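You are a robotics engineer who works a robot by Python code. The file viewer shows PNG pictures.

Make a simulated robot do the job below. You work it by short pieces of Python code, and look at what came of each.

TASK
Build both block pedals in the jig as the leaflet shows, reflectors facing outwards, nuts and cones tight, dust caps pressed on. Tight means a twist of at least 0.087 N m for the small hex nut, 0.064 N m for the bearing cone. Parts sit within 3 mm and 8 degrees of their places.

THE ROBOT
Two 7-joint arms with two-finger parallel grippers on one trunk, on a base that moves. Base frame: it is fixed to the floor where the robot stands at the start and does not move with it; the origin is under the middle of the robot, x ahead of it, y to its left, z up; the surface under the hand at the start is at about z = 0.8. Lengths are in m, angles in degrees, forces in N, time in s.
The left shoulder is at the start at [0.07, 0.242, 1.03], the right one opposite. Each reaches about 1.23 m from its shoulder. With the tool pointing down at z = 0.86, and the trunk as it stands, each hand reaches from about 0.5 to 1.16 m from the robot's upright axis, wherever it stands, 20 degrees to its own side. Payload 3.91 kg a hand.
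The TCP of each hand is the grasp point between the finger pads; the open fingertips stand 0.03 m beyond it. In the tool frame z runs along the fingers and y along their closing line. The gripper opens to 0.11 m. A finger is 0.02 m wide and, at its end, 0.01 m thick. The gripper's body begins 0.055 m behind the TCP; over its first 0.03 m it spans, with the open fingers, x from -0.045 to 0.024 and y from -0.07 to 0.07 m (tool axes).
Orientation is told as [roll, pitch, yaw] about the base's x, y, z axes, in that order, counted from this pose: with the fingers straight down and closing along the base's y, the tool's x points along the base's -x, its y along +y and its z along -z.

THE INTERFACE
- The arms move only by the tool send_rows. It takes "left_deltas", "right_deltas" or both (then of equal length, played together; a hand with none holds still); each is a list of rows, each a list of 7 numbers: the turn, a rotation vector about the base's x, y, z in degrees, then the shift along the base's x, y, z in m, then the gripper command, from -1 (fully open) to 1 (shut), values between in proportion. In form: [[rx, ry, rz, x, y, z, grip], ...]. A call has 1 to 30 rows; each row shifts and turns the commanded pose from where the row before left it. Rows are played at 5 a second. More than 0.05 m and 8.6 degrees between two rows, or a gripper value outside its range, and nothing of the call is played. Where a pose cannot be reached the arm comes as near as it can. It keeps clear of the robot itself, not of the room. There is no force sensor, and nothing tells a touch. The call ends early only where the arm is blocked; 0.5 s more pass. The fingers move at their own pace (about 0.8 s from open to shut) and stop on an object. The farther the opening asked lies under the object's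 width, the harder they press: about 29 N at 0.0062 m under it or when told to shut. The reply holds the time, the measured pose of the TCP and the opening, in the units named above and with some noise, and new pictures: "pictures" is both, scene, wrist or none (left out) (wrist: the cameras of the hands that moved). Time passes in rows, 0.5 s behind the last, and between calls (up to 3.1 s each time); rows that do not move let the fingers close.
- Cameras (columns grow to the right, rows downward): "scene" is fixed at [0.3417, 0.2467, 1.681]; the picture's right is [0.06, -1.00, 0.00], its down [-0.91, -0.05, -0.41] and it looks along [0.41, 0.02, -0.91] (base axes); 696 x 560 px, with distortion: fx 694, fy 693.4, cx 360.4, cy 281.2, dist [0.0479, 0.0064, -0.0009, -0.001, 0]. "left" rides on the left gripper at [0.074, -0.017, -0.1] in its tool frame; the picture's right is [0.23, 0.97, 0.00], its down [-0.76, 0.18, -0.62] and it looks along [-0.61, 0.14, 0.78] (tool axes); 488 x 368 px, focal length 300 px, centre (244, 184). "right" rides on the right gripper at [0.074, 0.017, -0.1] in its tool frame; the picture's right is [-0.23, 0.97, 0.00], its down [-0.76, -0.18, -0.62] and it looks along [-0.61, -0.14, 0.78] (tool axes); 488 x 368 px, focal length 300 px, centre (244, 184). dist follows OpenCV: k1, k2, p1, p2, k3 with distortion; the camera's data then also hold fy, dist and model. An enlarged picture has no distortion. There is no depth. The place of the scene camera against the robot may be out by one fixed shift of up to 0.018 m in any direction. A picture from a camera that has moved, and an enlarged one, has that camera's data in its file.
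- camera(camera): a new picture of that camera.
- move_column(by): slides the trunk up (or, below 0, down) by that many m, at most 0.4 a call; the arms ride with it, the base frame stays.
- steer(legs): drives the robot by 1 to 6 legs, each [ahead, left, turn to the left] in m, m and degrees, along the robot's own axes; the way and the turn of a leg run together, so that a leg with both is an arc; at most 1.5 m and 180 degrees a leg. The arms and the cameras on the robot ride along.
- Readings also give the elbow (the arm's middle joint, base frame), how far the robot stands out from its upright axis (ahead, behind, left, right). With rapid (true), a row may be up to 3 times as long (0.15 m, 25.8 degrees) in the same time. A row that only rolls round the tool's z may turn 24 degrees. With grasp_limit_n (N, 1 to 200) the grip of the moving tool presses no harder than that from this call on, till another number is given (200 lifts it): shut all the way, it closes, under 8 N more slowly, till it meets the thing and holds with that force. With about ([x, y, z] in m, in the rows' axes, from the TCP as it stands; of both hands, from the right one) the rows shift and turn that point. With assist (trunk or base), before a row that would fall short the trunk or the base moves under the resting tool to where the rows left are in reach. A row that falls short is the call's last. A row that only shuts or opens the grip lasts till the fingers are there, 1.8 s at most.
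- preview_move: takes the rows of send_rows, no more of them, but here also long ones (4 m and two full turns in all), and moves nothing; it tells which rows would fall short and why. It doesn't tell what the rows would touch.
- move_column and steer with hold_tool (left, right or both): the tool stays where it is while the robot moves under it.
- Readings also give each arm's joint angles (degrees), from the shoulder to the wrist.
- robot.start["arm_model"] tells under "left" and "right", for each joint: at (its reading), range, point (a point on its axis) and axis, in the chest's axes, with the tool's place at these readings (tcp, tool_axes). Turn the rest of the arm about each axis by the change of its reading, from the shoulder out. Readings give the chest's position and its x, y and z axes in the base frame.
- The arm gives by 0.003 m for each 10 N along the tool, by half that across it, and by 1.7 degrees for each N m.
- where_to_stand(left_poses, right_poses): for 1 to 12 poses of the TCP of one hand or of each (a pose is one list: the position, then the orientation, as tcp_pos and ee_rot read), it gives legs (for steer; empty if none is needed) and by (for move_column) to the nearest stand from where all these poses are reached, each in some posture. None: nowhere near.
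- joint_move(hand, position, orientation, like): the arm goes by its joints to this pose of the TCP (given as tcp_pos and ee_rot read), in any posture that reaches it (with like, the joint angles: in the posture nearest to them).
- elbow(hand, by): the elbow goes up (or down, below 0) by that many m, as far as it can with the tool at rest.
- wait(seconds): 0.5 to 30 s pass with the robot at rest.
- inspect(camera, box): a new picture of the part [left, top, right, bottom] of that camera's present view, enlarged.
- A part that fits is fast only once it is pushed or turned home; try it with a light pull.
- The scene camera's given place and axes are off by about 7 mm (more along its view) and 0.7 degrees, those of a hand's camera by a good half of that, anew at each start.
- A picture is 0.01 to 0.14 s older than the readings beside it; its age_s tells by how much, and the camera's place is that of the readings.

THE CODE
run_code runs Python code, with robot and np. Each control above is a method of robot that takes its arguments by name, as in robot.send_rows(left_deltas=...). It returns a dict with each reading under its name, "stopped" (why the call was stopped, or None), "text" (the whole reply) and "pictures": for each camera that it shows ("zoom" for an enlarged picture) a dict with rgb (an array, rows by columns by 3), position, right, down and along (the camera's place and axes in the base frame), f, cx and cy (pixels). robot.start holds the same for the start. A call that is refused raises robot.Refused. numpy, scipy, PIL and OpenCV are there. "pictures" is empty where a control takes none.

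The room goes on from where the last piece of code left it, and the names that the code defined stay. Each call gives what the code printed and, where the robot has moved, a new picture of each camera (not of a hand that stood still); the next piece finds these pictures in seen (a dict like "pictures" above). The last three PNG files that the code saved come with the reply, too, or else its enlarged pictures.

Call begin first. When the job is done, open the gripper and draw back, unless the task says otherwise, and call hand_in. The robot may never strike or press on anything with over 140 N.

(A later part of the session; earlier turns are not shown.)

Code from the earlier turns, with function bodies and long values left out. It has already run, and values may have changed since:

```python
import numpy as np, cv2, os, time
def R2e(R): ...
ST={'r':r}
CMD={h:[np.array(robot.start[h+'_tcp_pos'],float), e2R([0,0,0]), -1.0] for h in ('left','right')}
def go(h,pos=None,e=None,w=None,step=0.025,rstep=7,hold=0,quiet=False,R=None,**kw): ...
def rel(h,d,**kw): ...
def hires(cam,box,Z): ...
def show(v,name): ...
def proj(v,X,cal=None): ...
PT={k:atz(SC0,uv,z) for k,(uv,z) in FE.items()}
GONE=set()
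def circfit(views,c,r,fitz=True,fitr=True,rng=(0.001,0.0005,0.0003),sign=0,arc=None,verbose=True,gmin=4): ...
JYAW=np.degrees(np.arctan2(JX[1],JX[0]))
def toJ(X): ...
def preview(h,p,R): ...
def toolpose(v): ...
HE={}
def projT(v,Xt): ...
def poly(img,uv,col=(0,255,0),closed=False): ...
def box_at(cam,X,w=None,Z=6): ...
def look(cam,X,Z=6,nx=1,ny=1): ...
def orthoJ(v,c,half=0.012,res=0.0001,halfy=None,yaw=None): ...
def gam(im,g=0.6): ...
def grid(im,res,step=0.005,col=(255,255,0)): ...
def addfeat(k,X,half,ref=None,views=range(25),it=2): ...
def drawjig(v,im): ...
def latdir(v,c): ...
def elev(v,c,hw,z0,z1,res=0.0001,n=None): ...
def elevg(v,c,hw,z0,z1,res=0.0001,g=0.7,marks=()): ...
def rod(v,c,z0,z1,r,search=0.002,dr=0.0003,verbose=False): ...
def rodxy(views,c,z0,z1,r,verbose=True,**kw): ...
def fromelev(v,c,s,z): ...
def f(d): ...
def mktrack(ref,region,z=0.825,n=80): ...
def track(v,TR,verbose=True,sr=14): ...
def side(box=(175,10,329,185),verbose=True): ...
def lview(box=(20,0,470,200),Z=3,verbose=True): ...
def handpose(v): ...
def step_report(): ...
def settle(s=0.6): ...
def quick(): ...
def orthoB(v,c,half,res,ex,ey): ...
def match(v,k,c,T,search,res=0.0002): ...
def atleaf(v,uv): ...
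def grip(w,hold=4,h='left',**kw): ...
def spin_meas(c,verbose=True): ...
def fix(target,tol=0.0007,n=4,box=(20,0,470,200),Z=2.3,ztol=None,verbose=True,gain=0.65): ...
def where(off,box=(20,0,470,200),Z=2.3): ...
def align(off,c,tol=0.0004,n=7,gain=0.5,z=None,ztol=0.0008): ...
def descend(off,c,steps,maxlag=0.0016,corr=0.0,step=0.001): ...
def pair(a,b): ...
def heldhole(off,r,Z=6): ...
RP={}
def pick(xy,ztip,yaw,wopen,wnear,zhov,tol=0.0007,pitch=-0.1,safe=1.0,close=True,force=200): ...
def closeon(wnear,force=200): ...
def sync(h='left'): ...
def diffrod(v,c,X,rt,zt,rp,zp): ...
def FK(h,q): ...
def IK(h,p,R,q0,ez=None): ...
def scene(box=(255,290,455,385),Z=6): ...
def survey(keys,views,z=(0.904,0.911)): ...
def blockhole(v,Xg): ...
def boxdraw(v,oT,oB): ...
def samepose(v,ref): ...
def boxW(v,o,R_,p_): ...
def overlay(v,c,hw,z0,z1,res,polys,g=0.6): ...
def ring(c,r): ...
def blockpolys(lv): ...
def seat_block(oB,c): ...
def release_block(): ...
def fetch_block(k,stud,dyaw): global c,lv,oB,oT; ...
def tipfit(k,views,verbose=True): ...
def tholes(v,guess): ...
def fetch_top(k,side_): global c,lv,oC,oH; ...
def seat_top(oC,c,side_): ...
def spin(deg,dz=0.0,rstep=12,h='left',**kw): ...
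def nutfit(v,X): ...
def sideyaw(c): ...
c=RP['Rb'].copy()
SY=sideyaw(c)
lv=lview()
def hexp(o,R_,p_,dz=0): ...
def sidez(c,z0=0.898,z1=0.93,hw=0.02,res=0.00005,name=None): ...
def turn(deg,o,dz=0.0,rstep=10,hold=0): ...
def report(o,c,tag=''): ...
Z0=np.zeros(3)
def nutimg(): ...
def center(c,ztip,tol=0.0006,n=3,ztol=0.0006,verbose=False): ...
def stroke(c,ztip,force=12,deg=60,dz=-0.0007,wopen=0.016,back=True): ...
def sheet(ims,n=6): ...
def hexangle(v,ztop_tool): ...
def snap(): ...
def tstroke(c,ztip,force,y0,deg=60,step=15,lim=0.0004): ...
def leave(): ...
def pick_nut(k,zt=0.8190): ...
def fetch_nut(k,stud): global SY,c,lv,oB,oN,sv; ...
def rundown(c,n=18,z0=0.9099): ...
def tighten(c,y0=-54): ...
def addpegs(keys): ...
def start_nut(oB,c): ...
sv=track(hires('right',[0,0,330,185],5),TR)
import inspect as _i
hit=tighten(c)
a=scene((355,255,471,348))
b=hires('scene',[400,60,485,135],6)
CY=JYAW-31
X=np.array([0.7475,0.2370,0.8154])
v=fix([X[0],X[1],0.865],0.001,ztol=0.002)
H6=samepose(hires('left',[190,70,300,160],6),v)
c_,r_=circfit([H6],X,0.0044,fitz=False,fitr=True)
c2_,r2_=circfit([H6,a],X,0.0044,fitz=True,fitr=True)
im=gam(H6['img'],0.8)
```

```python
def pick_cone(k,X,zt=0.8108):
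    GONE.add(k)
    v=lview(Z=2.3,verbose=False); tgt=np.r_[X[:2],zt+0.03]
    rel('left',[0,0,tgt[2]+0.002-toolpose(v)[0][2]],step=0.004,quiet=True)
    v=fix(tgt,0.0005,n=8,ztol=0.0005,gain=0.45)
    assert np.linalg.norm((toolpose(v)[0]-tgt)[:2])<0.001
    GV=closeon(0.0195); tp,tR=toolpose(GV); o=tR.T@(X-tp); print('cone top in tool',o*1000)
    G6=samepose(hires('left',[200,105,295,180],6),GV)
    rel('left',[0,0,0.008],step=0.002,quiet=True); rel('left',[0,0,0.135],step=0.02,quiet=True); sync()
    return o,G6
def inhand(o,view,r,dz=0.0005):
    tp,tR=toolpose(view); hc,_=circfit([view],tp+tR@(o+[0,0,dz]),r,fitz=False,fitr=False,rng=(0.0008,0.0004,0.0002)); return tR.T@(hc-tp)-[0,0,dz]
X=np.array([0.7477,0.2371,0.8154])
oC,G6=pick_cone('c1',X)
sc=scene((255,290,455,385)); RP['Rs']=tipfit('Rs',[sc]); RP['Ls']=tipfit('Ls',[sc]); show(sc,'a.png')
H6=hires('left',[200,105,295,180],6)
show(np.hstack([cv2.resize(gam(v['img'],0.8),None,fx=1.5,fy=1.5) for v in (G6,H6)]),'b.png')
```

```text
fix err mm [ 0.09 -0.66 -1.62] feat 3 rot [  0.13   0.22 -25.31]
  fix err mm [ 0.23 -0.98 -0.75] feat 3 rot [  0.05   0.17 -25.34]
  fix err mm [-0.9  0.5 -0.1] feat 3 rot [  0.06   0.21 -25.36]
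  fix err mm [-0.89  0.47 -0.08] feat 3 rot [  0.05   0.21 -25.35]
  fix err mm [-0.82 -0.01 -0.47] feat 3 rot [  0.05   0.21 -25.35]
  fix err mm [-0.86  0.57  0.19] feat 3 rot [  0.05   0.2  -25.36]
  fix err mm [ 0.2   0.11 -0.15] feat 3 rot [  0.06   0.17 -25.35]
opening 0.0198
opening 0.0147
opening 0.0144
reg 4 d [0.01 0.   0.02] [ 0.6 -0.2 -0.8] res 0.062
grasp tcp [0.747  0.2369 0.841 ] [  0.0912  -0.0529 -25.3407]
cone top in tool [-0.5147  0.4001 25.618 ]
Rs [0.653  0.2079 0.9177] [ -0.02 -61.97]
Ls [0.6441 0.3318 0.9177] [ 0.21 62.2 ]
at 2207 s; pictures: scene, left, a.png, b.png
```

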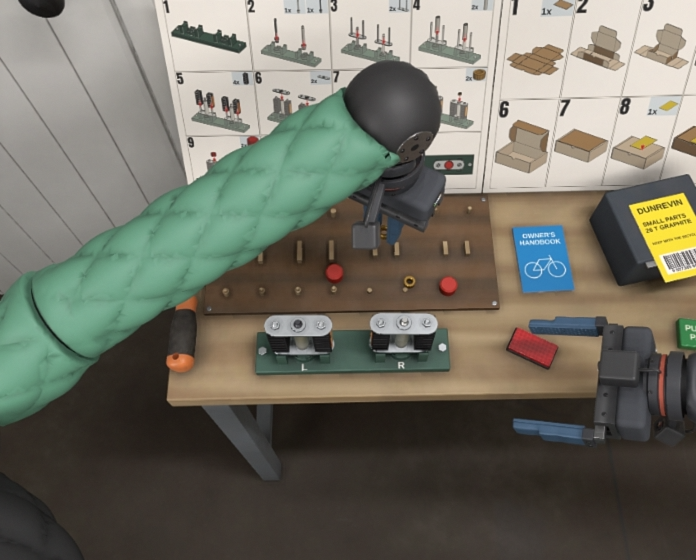

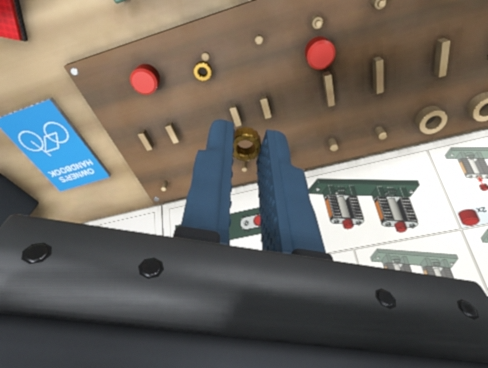

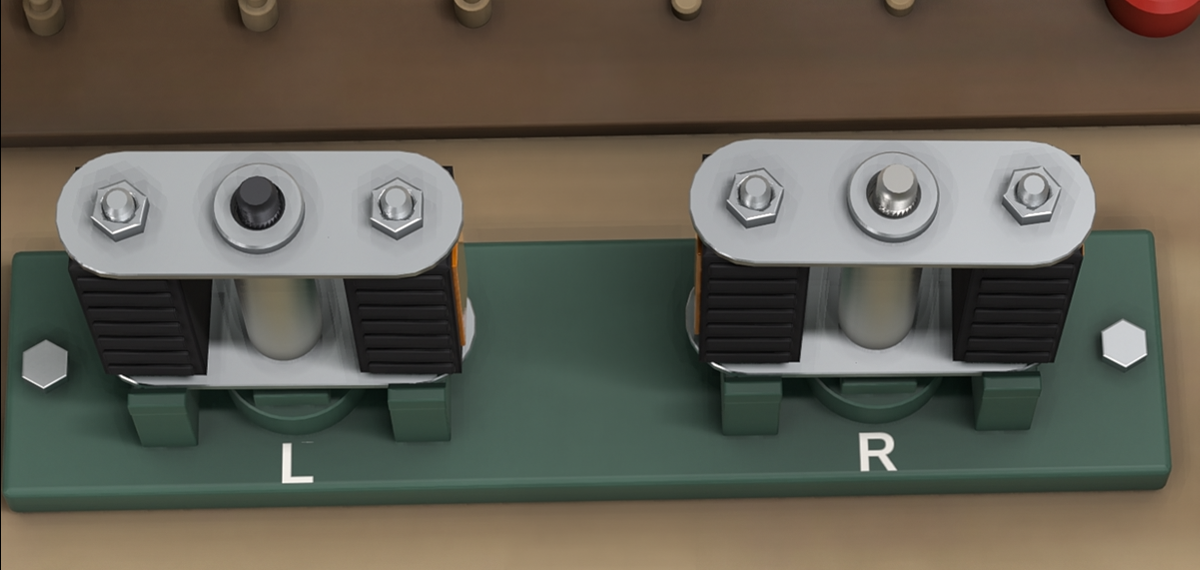

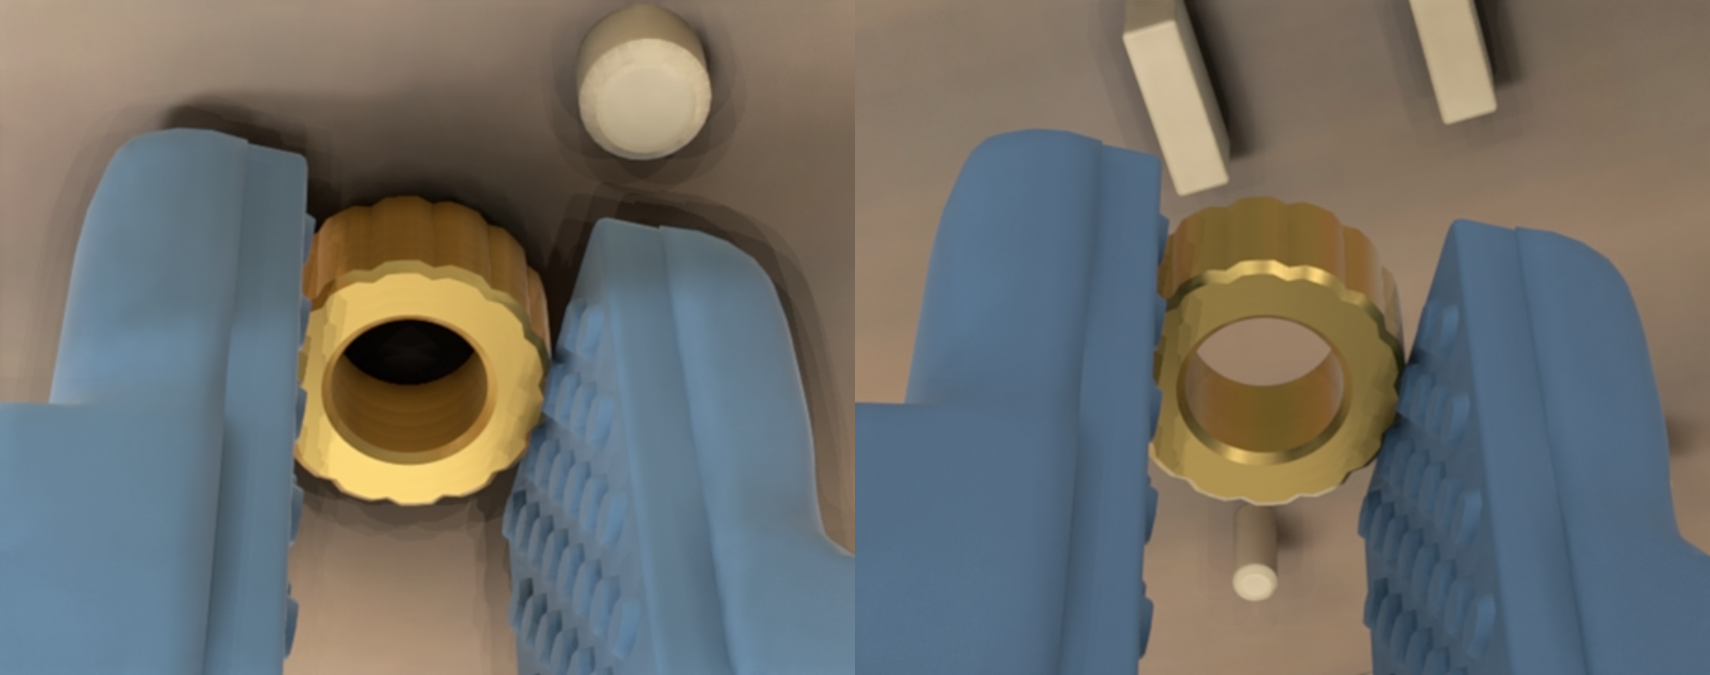

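```python
def hover_cone(key,o):
    global c,SY,sv,lv
    c=RP[key].copy(); SY=sideyaw(c)
    go('left',[c[0],c[1],0.985],[0,0,SY],step=0.02,quiet=True); sync(); go('left',[c[0],c[1],0.960],step=0.005,quiet=True); settle(0.8)
    lv=lview(); H6=samepose(hires('left',[200,105,295,180],6),lv); tp,tR=toolpose(lv); sv=side((175,30,329,205)); ST['svref']=sv
    o2=inhand(o,H6,0.00425); o3=inhand(o,H6,0.00475,0.0); print('bore in tool',o2*1000,o3*1000)
    im=gam(H6['img'],0.8); poly(im,np.array([proj(H6,p) for p in ring(tp+tR@(o2+[0,0,0.0005]),0.00425)]),(0,255,0),True); show(cv2.resize(im,None,fx=1.7,fy=1.7),'c.png')
    show(overlay(sv,c,0.022,0.90,0.94,0.00005,[ring(tp+tR@o2,0.0076),ring(tp+tR@(o2+[0,0,0.008]),0.0076),ring(c,0.0029)]),'b.png'); print(tp+tR@o2-c,R2e(tR))
    return o2
oC2=hover_cone('Rs',oC)
```

```text
sync [-0.8 -0.5  3. ]
reg 10 d [-0.03 -0.02 -0.09] [-0.4  0.8 -0.2] res 0.078
track 24 [ 0.07 -0.05 -0.01] [0.   0.06 0.08] res px 0.47
circ [0.652  0.2086 0.9315] d=8.50 n 71 med 0.067 inl 0.95
circ [0.652  0.2086 0.932 ] d=9.50 n 72 med 0.057 inl 0.89
bore in tool [-0.8272 -0.1008 25.6177] [-0.8978 -0.0734 25.6176]
[-0.001   0.0006  0.0143] [-0.0129  0.0684 70.8159]
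at 2213 s; pictures: scene, left, c.png, b.png
```

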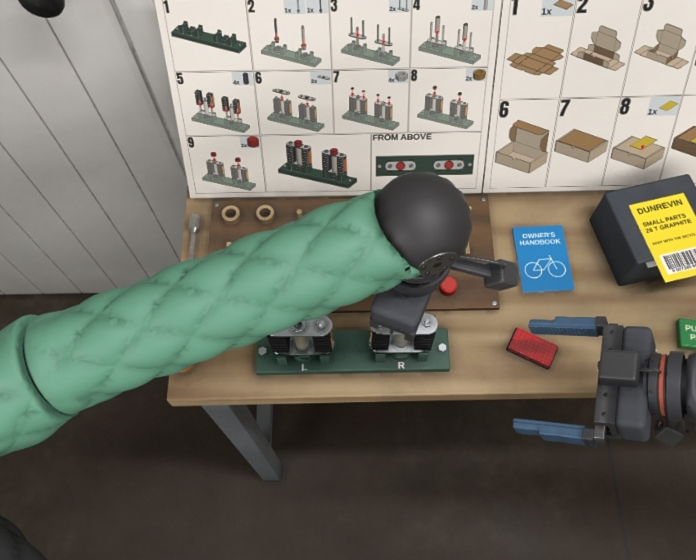

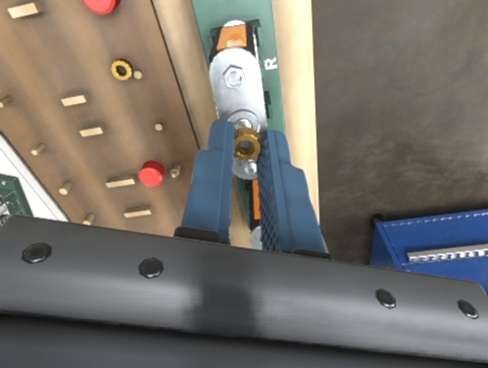

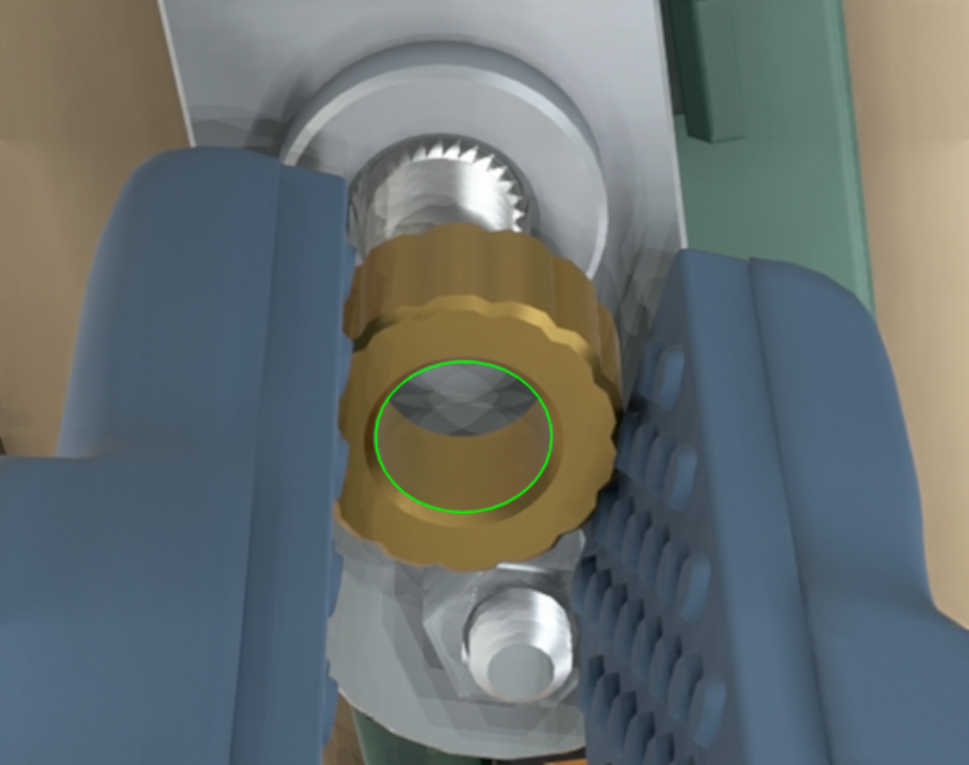

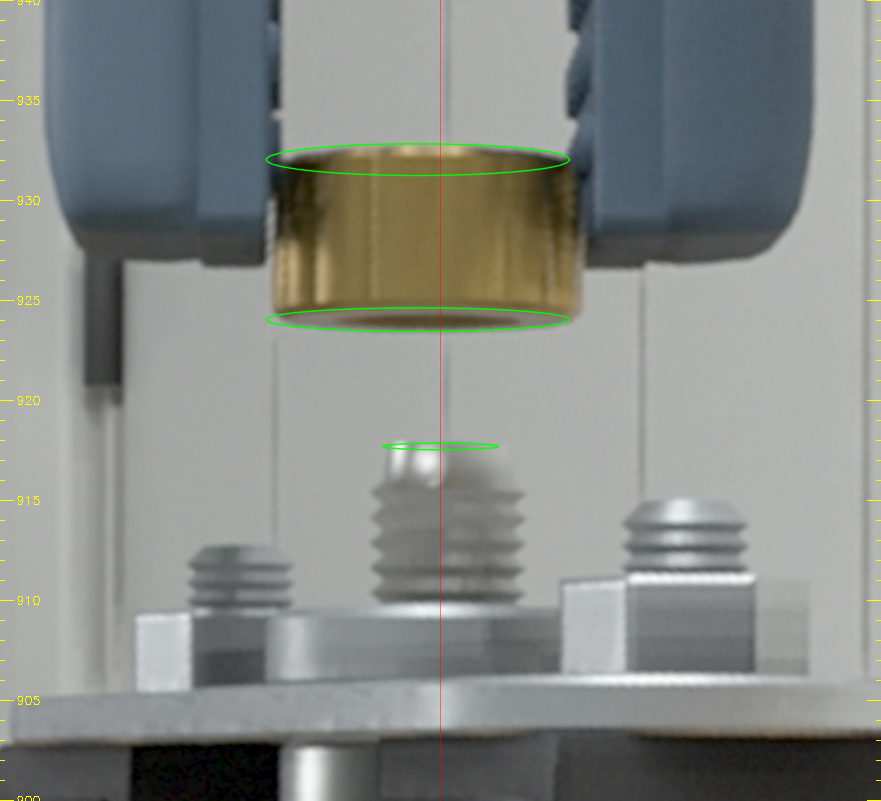

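```python
oB=oC2+[0,0,0.008]
x,R,k=where(oB); e=c-x; rel('left',[e[0]*0.4,e[1]*0.4,0.9198-x[2]],step=0.0015,quiet=True)
x,ok=align(oB,c,0.0004,n=10,gain=0.4); ims=[sidez(c,0.904,0.930,0.0125,0.00006)]
assert np.linalg.norm((x-c)[:2])<0.0008
x,ok=descend(oB,c,[x[2]-0.9170,0.0013,0.0012],corr=0.25,maxlag=0.002); ims.append(sidez(c,0.904,0.930,0.0125,0.00006))
if ok:
    x,ok=descend(oB,c,[0.0009,0.0009],corr=0.25,maxlag=0.0016); ims.append(sidez(c,0.904,0.930,0.0125,0.00006))
show(np.hstack(ims),'a.png')
```

```text
align err [-0.41 -0.01  0.  ] z 0.9199 rot [-0.03  0.1  70.82] feat 10
  align err [-0.41 -0.05  0.  ] z 0.9200 rot [-0.04  0.1  70.82] feat 10
  align err [0.5  0.51 0.  ] z 0.9202 rot [-0.05  0.05 70.8 ] feat 10
  align err [0.52 0.52 0.  ] z 0.9202 rot [-0.05  0.06 70.8 ] feat 10
  align err [0.5 0.5 0. ] z 0.9202 rot [-0.05  0.06 70.8 ] feat 10
  align err [-0.76  0.46  0.  ] z 0.9203 rot [-0.02  0.07 70.81] feat 10
  align err [-0.9  -0.64  0.  ] z 0.9200 rot [-0.02  0.05 70.82] feat 10
  align err [-0.87 -0.59  0.  ] z 0.9200 rot [-0.02  0.06 70.82] feat 10
  align err [-0.03  0.    0.  ] z 0.9205 rot [ 0.01  0.03 70.82] feat 10
  down z 0.9167 lag -0.3 err [-0.08 -0.67] rot [-0.07  0.05 70.81] feat 9
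  down z 0.9143 lag -1.4 err [-0.53 -0.11] rot [ 0.06  0.08 70.83] feat 9
  down z 0.9142 lag -0.3 err [-0.4   0.17] rot [ 0.04  0.01 70.82] feat 9
  down z 0.9142 lag 0.9 err [-0.37  0.42] rot [ 0.05 -0.02 70.83] feat 9
  down z 0.9142 lag 1.8 err [-0.36  0.1 ] rot [-0.02  0.08 70.81] feat 9
at 2229 s; pictures: scene, left, a.png
```

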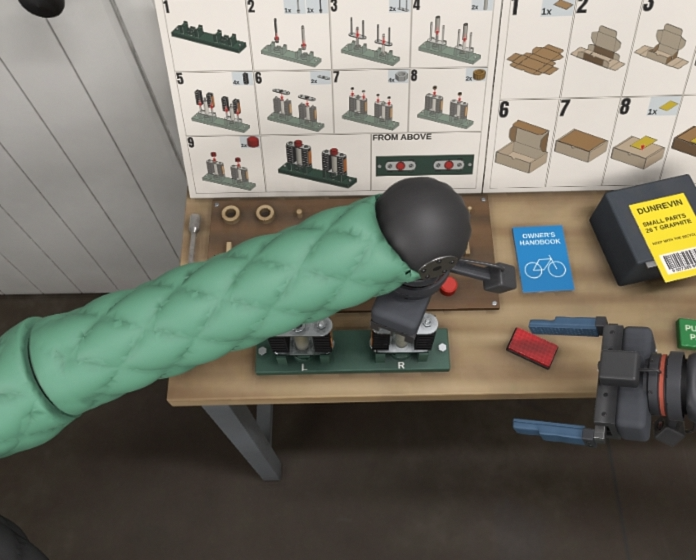

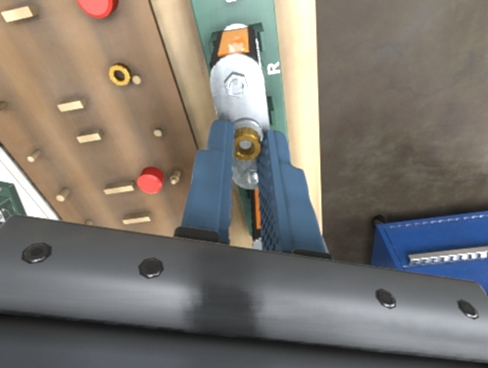

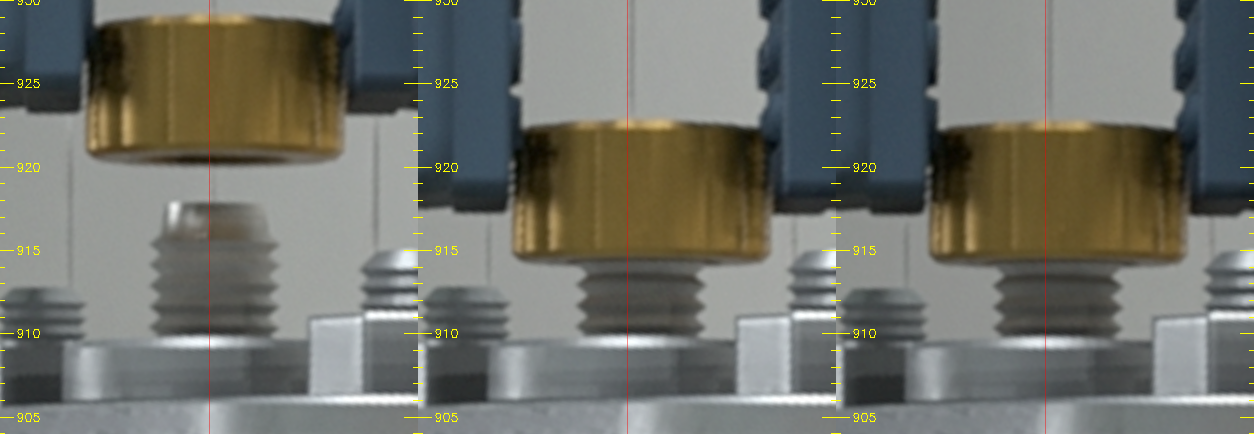

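```python
rel('left',[0,0,0.0005],quiet=True)
ims=[]
d=(R2e(CMD['left'][1])[2]+135)%360; print(d)
for i in range(3):
    turn(-d/3,oB,-0.0002,rstep=7.5); x,R=report(oB,c); ims.append(sidez(c,0.904,0.930,0.0125,0.00006))
go('left',w=0.021,hold=2,quiet=True); settle(); ims.append(sidez(c,0.904,0.930,0.0125,0.00006))
show(np.hstack(ims),'a.png'); show(cv2.resize(gam(hires('left',[200,105,295,180],6)['img'],0.8),None,fx=1.5,fy=1.5),'b.png')
```

```text
204.84859476734613
 z 0.9139 err [ 0.24 -0.41] rot [-0.27  0.28  2.59] cmdyaw 1.6 open 0.0144 feat 4
 z 0.9137 err [-0.45  0.4 ] rot [  0.06  -0.18 -65.65] cmdyaw -66.7 open 0.0144 feat 8
 z 0.9137 err [-0.78 -0.42] rot [   0.11   -0.17 -134.06] cmdyaw -135.0 open 0.0144 feat 3
at 2239 s; pictures: scene, left, a.png, b.png
```

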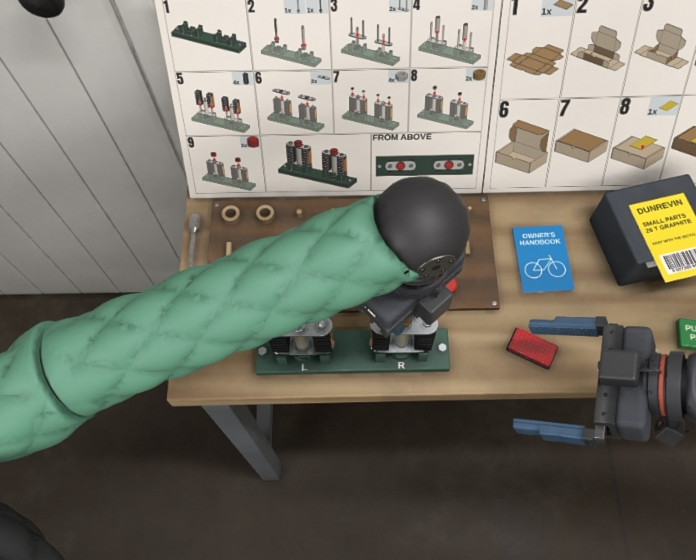

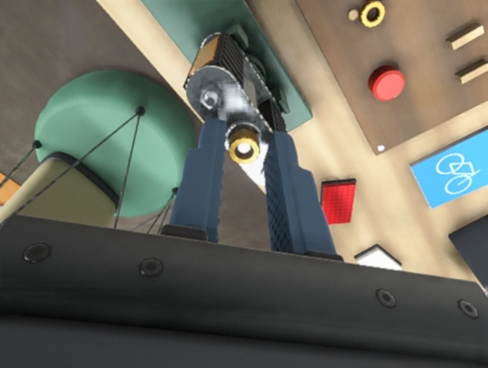

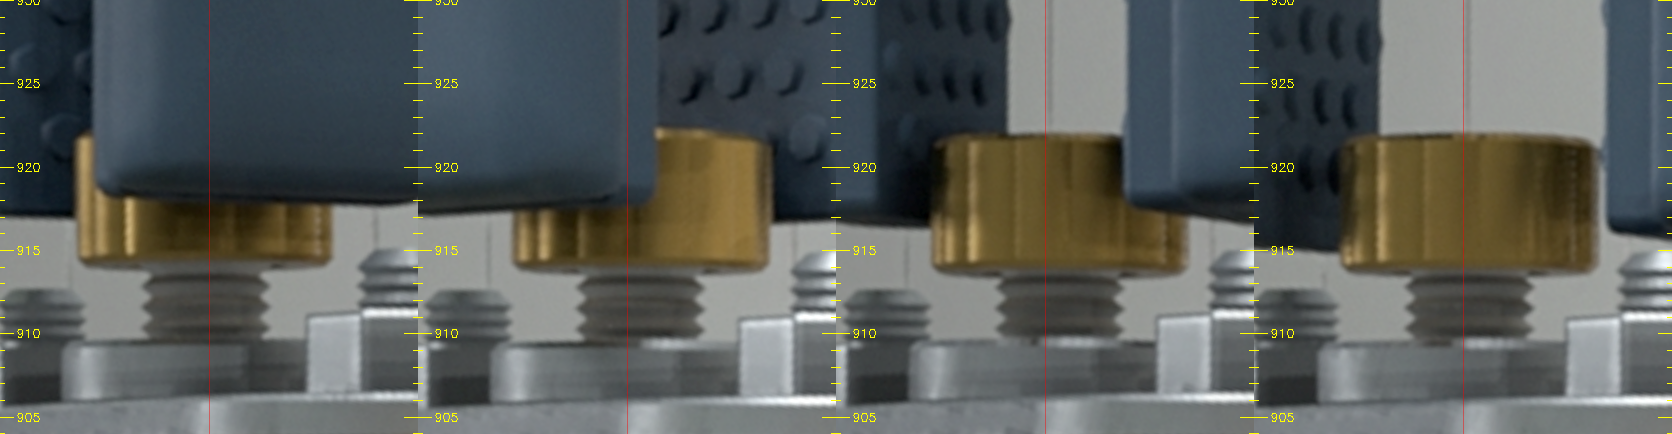

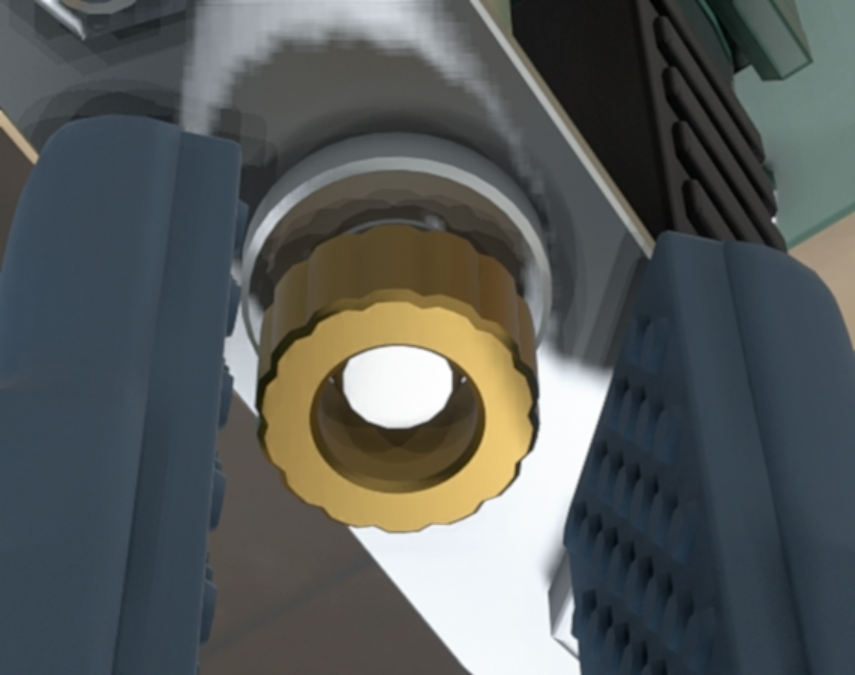

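```python
def knurl(otop):
    """top face of the cone rectified in tool axes; gives picture and knurl phase (deg)"""
    v=hires('left',[206,110,287,171+0],6); t,Rc=HE['left']
    v0=dict(v); 
    def sam(Xt):
        q=(Xt-t)@Rc; u=(v['f']*q[...,0]/q[...,2]+v['cx']).astype(np.float32); w=(v['f']*q[...,1]/q[...,2]+v['cy']).astype(np.float32)
        return cv2.remap(v['img'],u,w,cv2.INTER_CUBIC,borderMode=cv2.BORDER_REPLICATE)
    g=np.linspace(-0.0095,0.0095,200); Xt=np.stack(np.broadcast_arrays(otop[0]+g[:,None],otop[1]+g[None,:],otop[2]+0*g[:,None]),-1)
    return gam(sam(Xt),0.7)
def cstroke(c,ztip,ztop,force=12,y0=-36,deg=100,dz=-0.0008,wopen=0.021,nst=2):
    go('left',w=wopen,hold=2,quiet=True) if ST['r']['left_opening']<wopen-0.002 else None
    d=(y0-R2e(CMD['left'][1])[2]+180)%360-180
    if abs(d)>0.5: turn(d,Z0,0.0004,rstep=15)
    e,k=center(c,ztip)
    go('left',w=0.0,hold=4,quiet=True,grasp_limit_n=force); os_=[ST['r']['left_opening']]; ot=np.array([0,0,0.0306+ztip-ztop]); ims=[knurl(ot)]
    for i in range(nst):
        turn(-deg/nst,Z0,dz/nst,rstep=7.5); settle(0.5); os_.append(ST['r']['left_opening']); ims.append(knurl(ot))
    s=sidez(c,0.906,0.924,0.0100,0.0001)
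    print('stroke err',(e*1000).round(1),'feat',k,'open',os_,'yaw',ST['r']['left_ee_rot'][2])
    go('left',w=wopen,hold=2,quiet=True)
    return np.vstack(ims+[cv2.resize(s,(200,s.shape[0]))])
ims=[]; ztop=0.9217
for i in range(6):
    ims.append(cstroke(c,max(0.9128,ztop-0.0058),ztop)); ztop-=0.0003
show(np.hstack(ims),'a.png')
```

```text
stroke err [ 0.1 -0.8  0.1] feat 9 open [0.0147, 0.0147, 0.0147] yaw -134.8
stroke err [ 0.1  0.1 -0.4] feat 9 open [0.0145, 0.0145, 0.0145] yaw -134.8
stroke err [ 0.1 -0.2 -0.1] feat 8 open [0.0143, 0.0143, 0.0144] yaw -134.9
stroke err [ 0.9  0.1 -0.3] feat 8 open [0.0148, 0.0148, 0.0148] yaw -134.9
stroke err [0.1 0.2 0.5] feat 7 open [0.0148, 0.0148, 0.0148] yaw -134.7
stroke err [0.2 0.1 0.2] feat 7 open [0.0149, 0.0149, 0.0149] yaw -134.3
at 2309 s; pictures: scene, left, a.png
```

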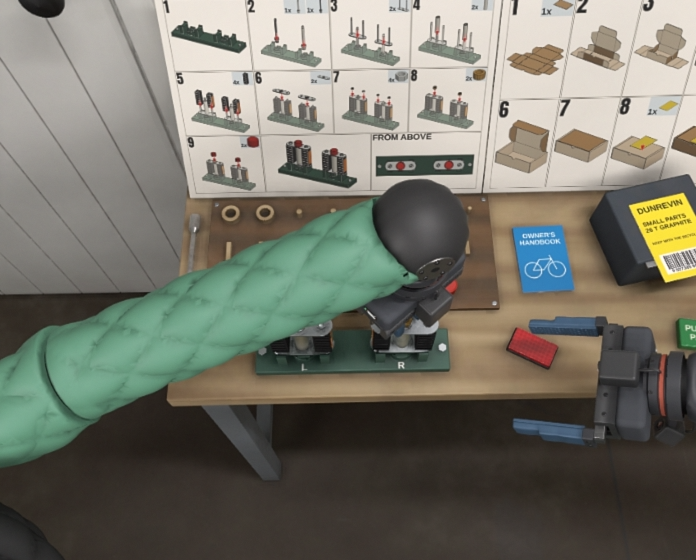

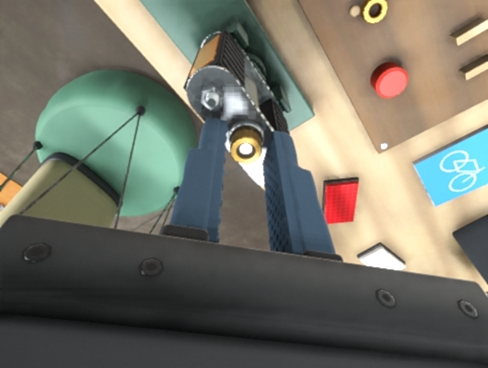

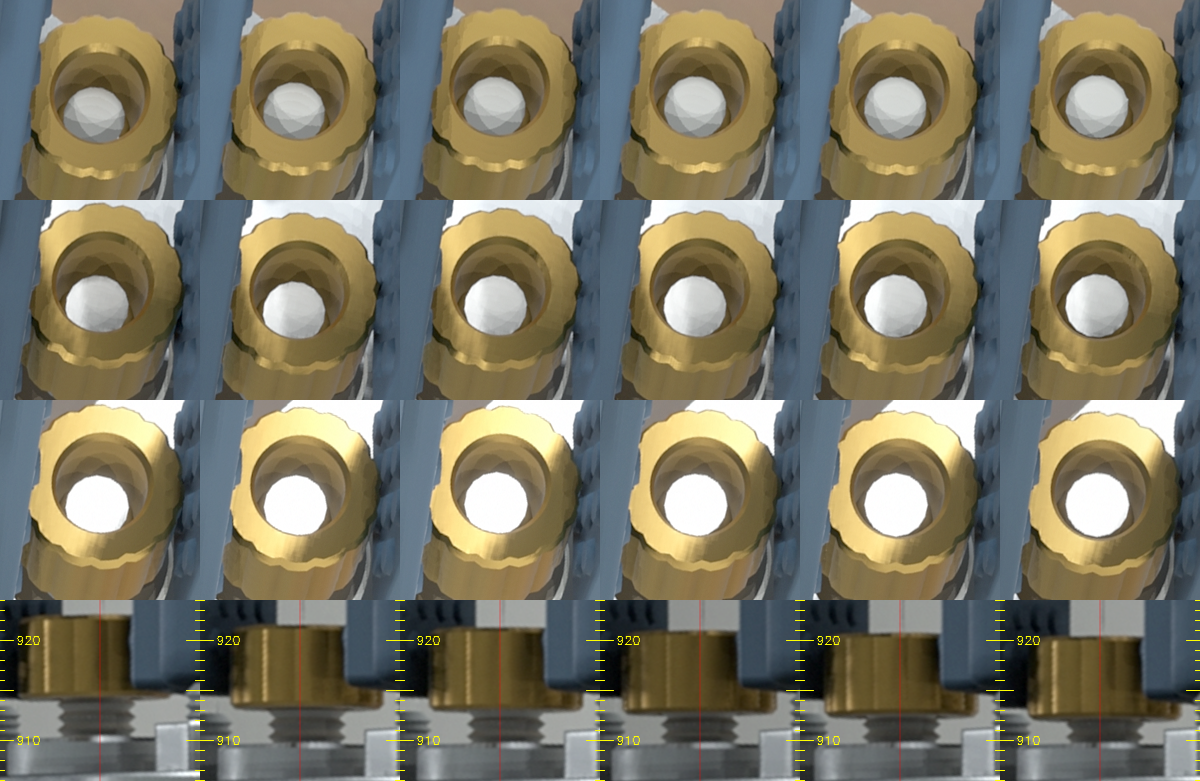

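```python
ims=[]; ztop=0.9200
for i in range(8):
    ims.append(cstroke(c,max(0.9125,ztop-0.0058),ztop)); ztop-=0.00028
show(np.hstack(ims),'a.png')
show(sidez(c,0.900,0.926,0.02,0.00004),'b.png')
```

```text
stroke err [-0.   0.1  0.2] feat 7 open [0.0146, 0.0146, 0.0145] yaw -134.5
stroke err [ 0.2 -0.5  0.5] feat 8 open [0.0145, 0.0145, 0.0145] yaw -134.4
stroke err [ 0.5 -1.  -0.3] feat 8 open [0.0148, 0.0148, 0.0148] yaw -134.4
stroke err [ 0.2 -0.6 -0.2] feat 8 open [0.0148, 0.0148, 0.0148] yaw -134.3
stroke err [-0.2 -0.1  0.6] feat 8 open [0.0149, 0.0149, 0.0149] yaw -134.3
stroke err [-0.2 -0.3  0.3] feat 8 open [0.0149, 0.0149, 0.0149] yaw -134.4
stroke err [ 0.1 -0.3  0.4] feat 8 open [0.0143, 0.0149, 0.0148] yaw -133.8
stroke err [-0.6  0.6 -0.1] feat 8 open [0.0146, 0.0146, 0.0146] yaw -134.1
at 2400 s; pictures: scene, a.png, b.png
```

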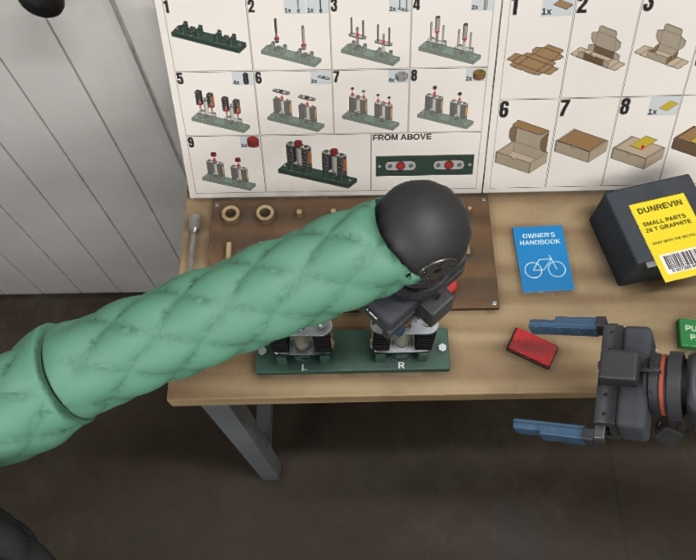

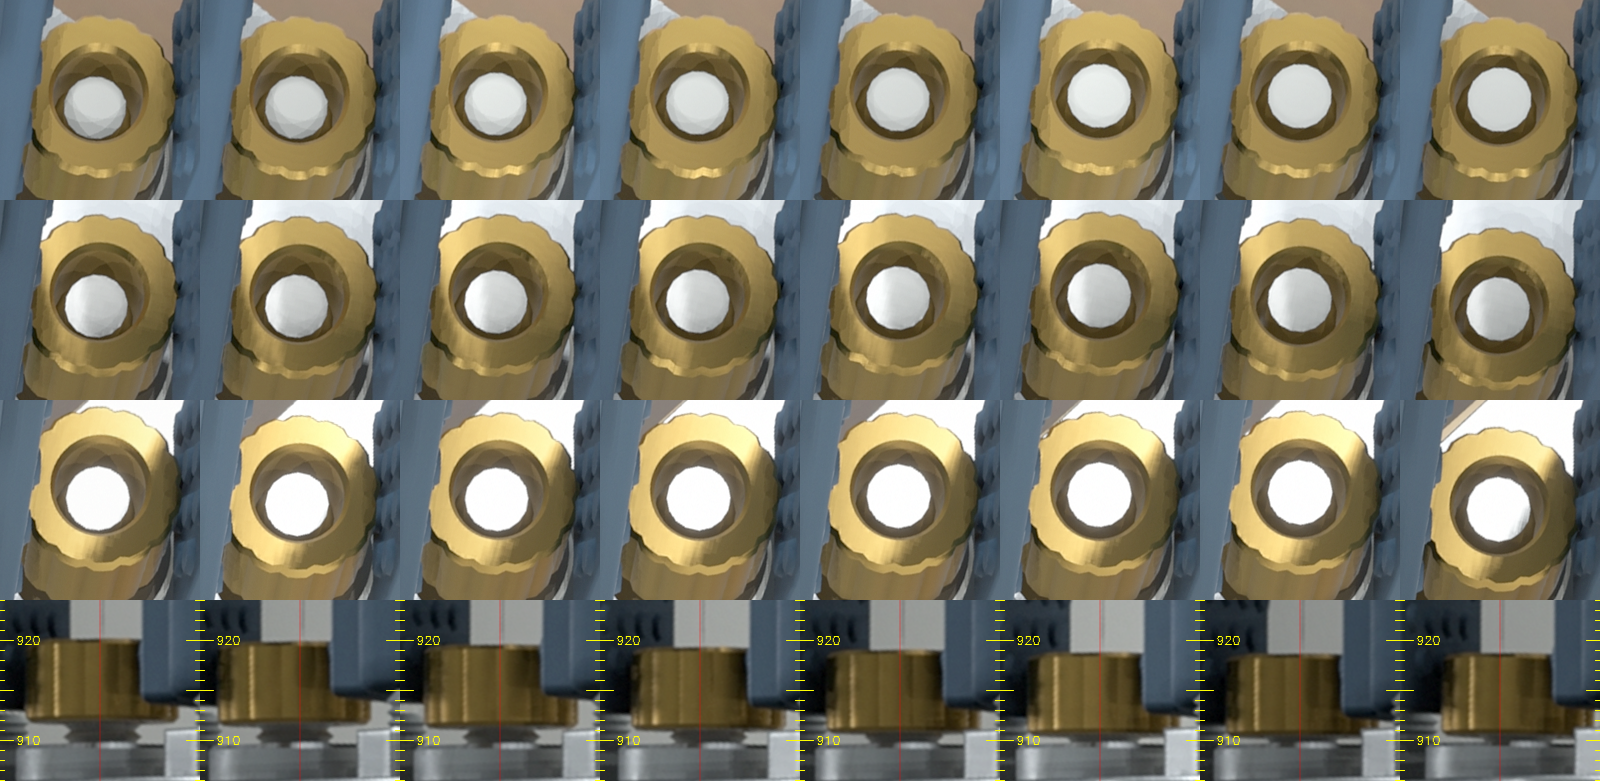

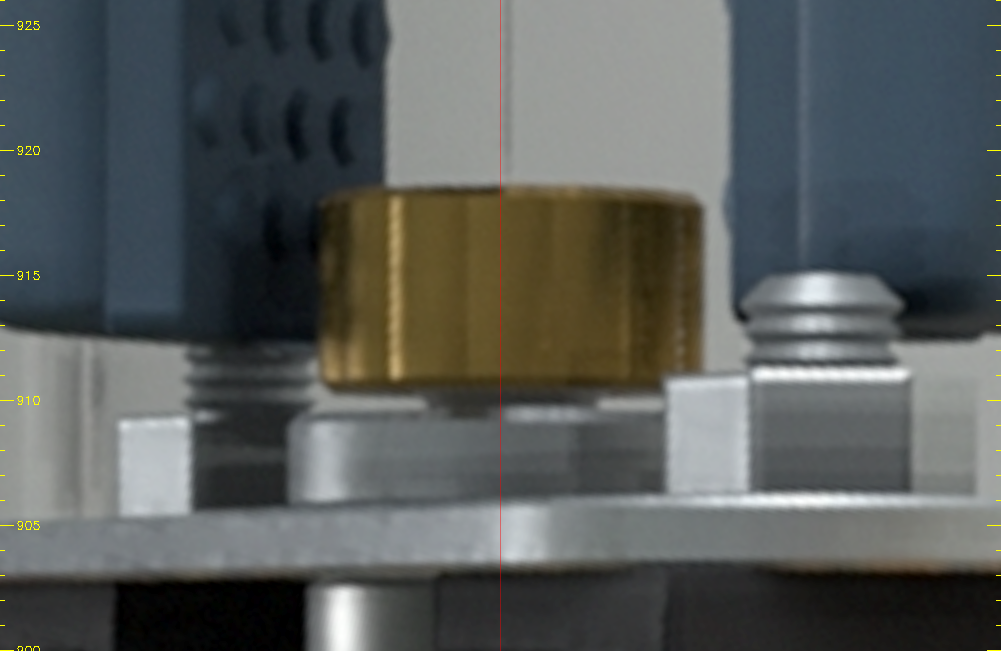

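```python
def kphase(im):
    """phase (deg) of the 18 lobes on the far rim in a picture from knurl(); also the unrolled rim"""
    f=im.astype(np.float32); yel=(f[...,0]-f[...,2])/(f.sum(2)/3+20); yel=cv2.GaussianBlur(yel,(0,0),0.6)
    c0=np.array([100.,92.])
    for it,(r0,r1) in enumerate([(55,105),(68,92),(72,88)]):
        th=np.radians(np.arange(-42,62,0.5)); r=np.arange(r0,r1,0.25)
        U=(c0[0]+np.sin(th)[:,None]*r).astype(np.float32); V=(c0[1]-np.cos(th)[:,None]*r).astype(np.float32)
        Y=cv2.remap(yel,U,V,cv2.INTER_LINEAR,borderMode=cv2.BORDER_REPLICATE); G=Y[:,:-8]-Y[:,8:]; rr=r[G.argmax(1)+4]
        A=np.c_[np.sin(th),-np.cos(th)]; w=np.ones(len(th))
        B=np.c_[A,np.cos(18*th),np.sin(18*th)]
        for _ in range(5):
            s=np.linalg.lstsq(B*w[:,None],(rr-79.5)*w,rcond=None)[0]; res=rr-79.5-B@s; w=1/np.sqrt(1+(res/1.0)**2)
        c0+=s[:2]
    ph=np.degrees(np.arctan2(s[3],s[2]))/18
    strip=cv2.remap(im,(c0[0]+np.sin(th)[None,:]*r[::-2,None]).astype(np.float32),(c0[1]-np.cos(th)[None,:]*r[::-2,None]).astype(np.float32),cv2.INTER_LINEAR,borderMode=cv2.BORDER_REPLICATE)
    return ph,np.hypot(s[2],s[3]),c0,strip
def cslip(c,ztip,ztop,force,y0=-60,step=6,n=8,dz=-0.00005,wopen=0.021,stopslip=None):
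    if ST['r']['left_opening']<wopen-0.002: go('left',w=wopen,hold=2,quiet=True)
    d=(y0-R2e(CMD['left'][1])[2]+180)%360-180
    if abs(d)>0.5: turn(d,Z0,0.0004*d/100,rstep=15)
    e,k=center(c,ztip,n=4,tol=0.0005,ztol=0.0005); rel('left',[0,0,-0.0002],quiet=True)
    go('left',w=0.0,hold=4,quiet=True,grasp_limit_n=force); settle(0.5); ot=np.array([0,0,0.0306+ztip-ztop]); ims=[knurl(ot)]; P=[kphase(ims[0])]; os_=[ST['r']['left_opening']]; sl=[]
    for i in range(n):
        turn(-step,Z0,dz,rstep=3); settle(0.5); ims.append(knurl(ot)); P.append(kphase(ims[-1])); os_.append(ST['r']['left_opening']); sl.append((P[-1][0]-P[-2][0]+10)%20-10)
        if stopslip and abs(sum(sl))>stopslip: break
    print('force',force,'err',(e*1000).round(1),'slip per step',np.round(sl,1),'amp',np.round([p[1] for p in P],1),'open',os_)
    return np.hstack([np.hstack(ims+[ims[0]*0]*(n+1-len(ims))),cv2.resize(np.vstack([p[3] for p in P]),(300,200))]),sl
im1,sl=cslip(c,0.9125,0.9183,12,n=7)
show(im1,'a.png')
```

```text
force 12 err [ 0.1  0.1 -0.3] slip per step [4.8 3.8 5.  4.8 3.5 4.8 4. ] amp [0.5 0.6 0.4 0.2 0.3 0.3 0.3 0.3] open [0.0148, 0.0148, 0.0148, 0.0147, 0.0146, 0.0146, 0.0151, 0.0152]
at 2416 s; pictures: scene, left, a.png
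```

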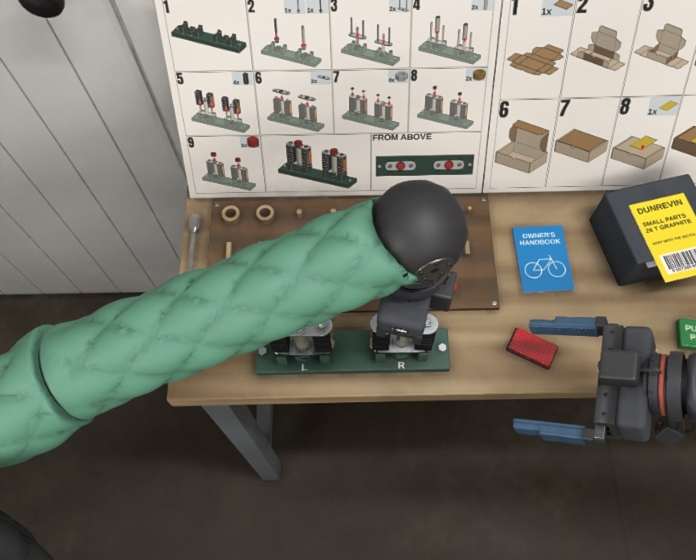

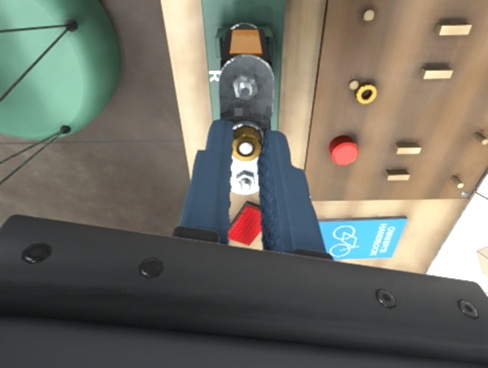

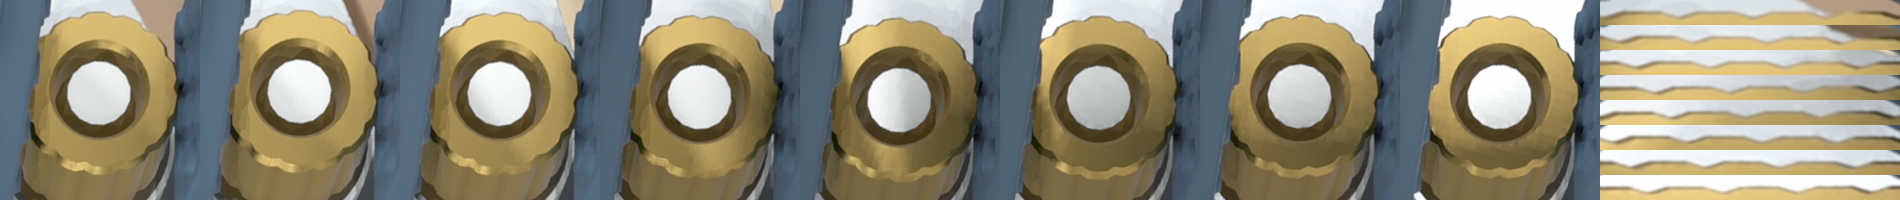

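```python
src=_i.getsource(kphase).replace('18*th','16*th').replace('))/18','))/16'); exec(src)
def cslip(c,ztip,ztop,force,y0=-60,step=6,n=8,dz=-0.00005,wopen=0.021,stopslip=None):
    if ST['r']['left_opening']<wopen-0.002: go('left',w=wopen,hold=2,quiet=True)
    d=(y0-R2e(CMD['left'][1])[2]+180)%360-180
    if abs(d)>0.5: turn(d,Z0,0.0004*d/100,rstep=15)
    e,k=center(c,ztip,n=4,tol=0.0005,ztol=0.0005); rel('left',[0,0,-0.0002],quiet=True)
    go('left',w=0.0,hold=4,quiet=True,grasp_limit_n=force); settle(0.5); ot=np.array([0,0,0.0306+ztip-ztop]); ims=[knurl(ot)]; P=[kphase(ims[0])]; os_=[ST['r']['left_opening']]; sl=[]; ys=[ST['r']['left_ee_rot'][2]-R2e(CMD['left'][1])[2]]
    for i in range(n):
        turn(-step,Z0,dz,rstep=3); settle(0.5); ims.append(knurl(ot)); P.append(kphase(ims[-1])); os_.append(ST['r']['left_opening']); sl.append((P[-1][0]-P[-2][0]+11.25)%22.5-11.25); ys.append(ST['r']['left_ee_rot'][2]-R2e(CMD['left'][1])[2])
        if stopslip and abs(sum(sl))>stopslip: break
    print('force',force,'err',(e*1000).round(1),'slip per step',np.round(sl,1),'amp',np.round([p[1] for p in P],1),'open',os_,'yaw lag',np.round(ys,1))
    return np.hstack([np.hstack(ims+[ims[0]*0]*(n+1-len(ims))),cv2.resize(np.vstack([p[3] for p in P]),(300,200))]),sl
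s0=sidez(c,0.900,0.926,0.02,0.00005)
im1,sl=cslip(c,0.9125,0.9183,200,y0=-70,n=7,stopslip=14)
s1=sidez(c,0.900,0.926,0.02,0.00005)
show(im1,'a.png'); show(np.hstack([s0,s1]),'b.png')
```

```text
force 200 err [ 0.4 -0.2  0.3] slip per step [2.4 3.5 1.2 0.7 5.2 4. ] amp [0.8 0.9 0.9 0.8 0.8 0.9 0.8] open [0.0143, 0.0143, 0.0142, 0.0142, 0.0142, 0.0143, 0.0143] yaw lag [2.2 2.4 2.4 2.2 2.3 2.3 2.4]
at 2431 s; pictures: scene, left, a.png, b.png
```

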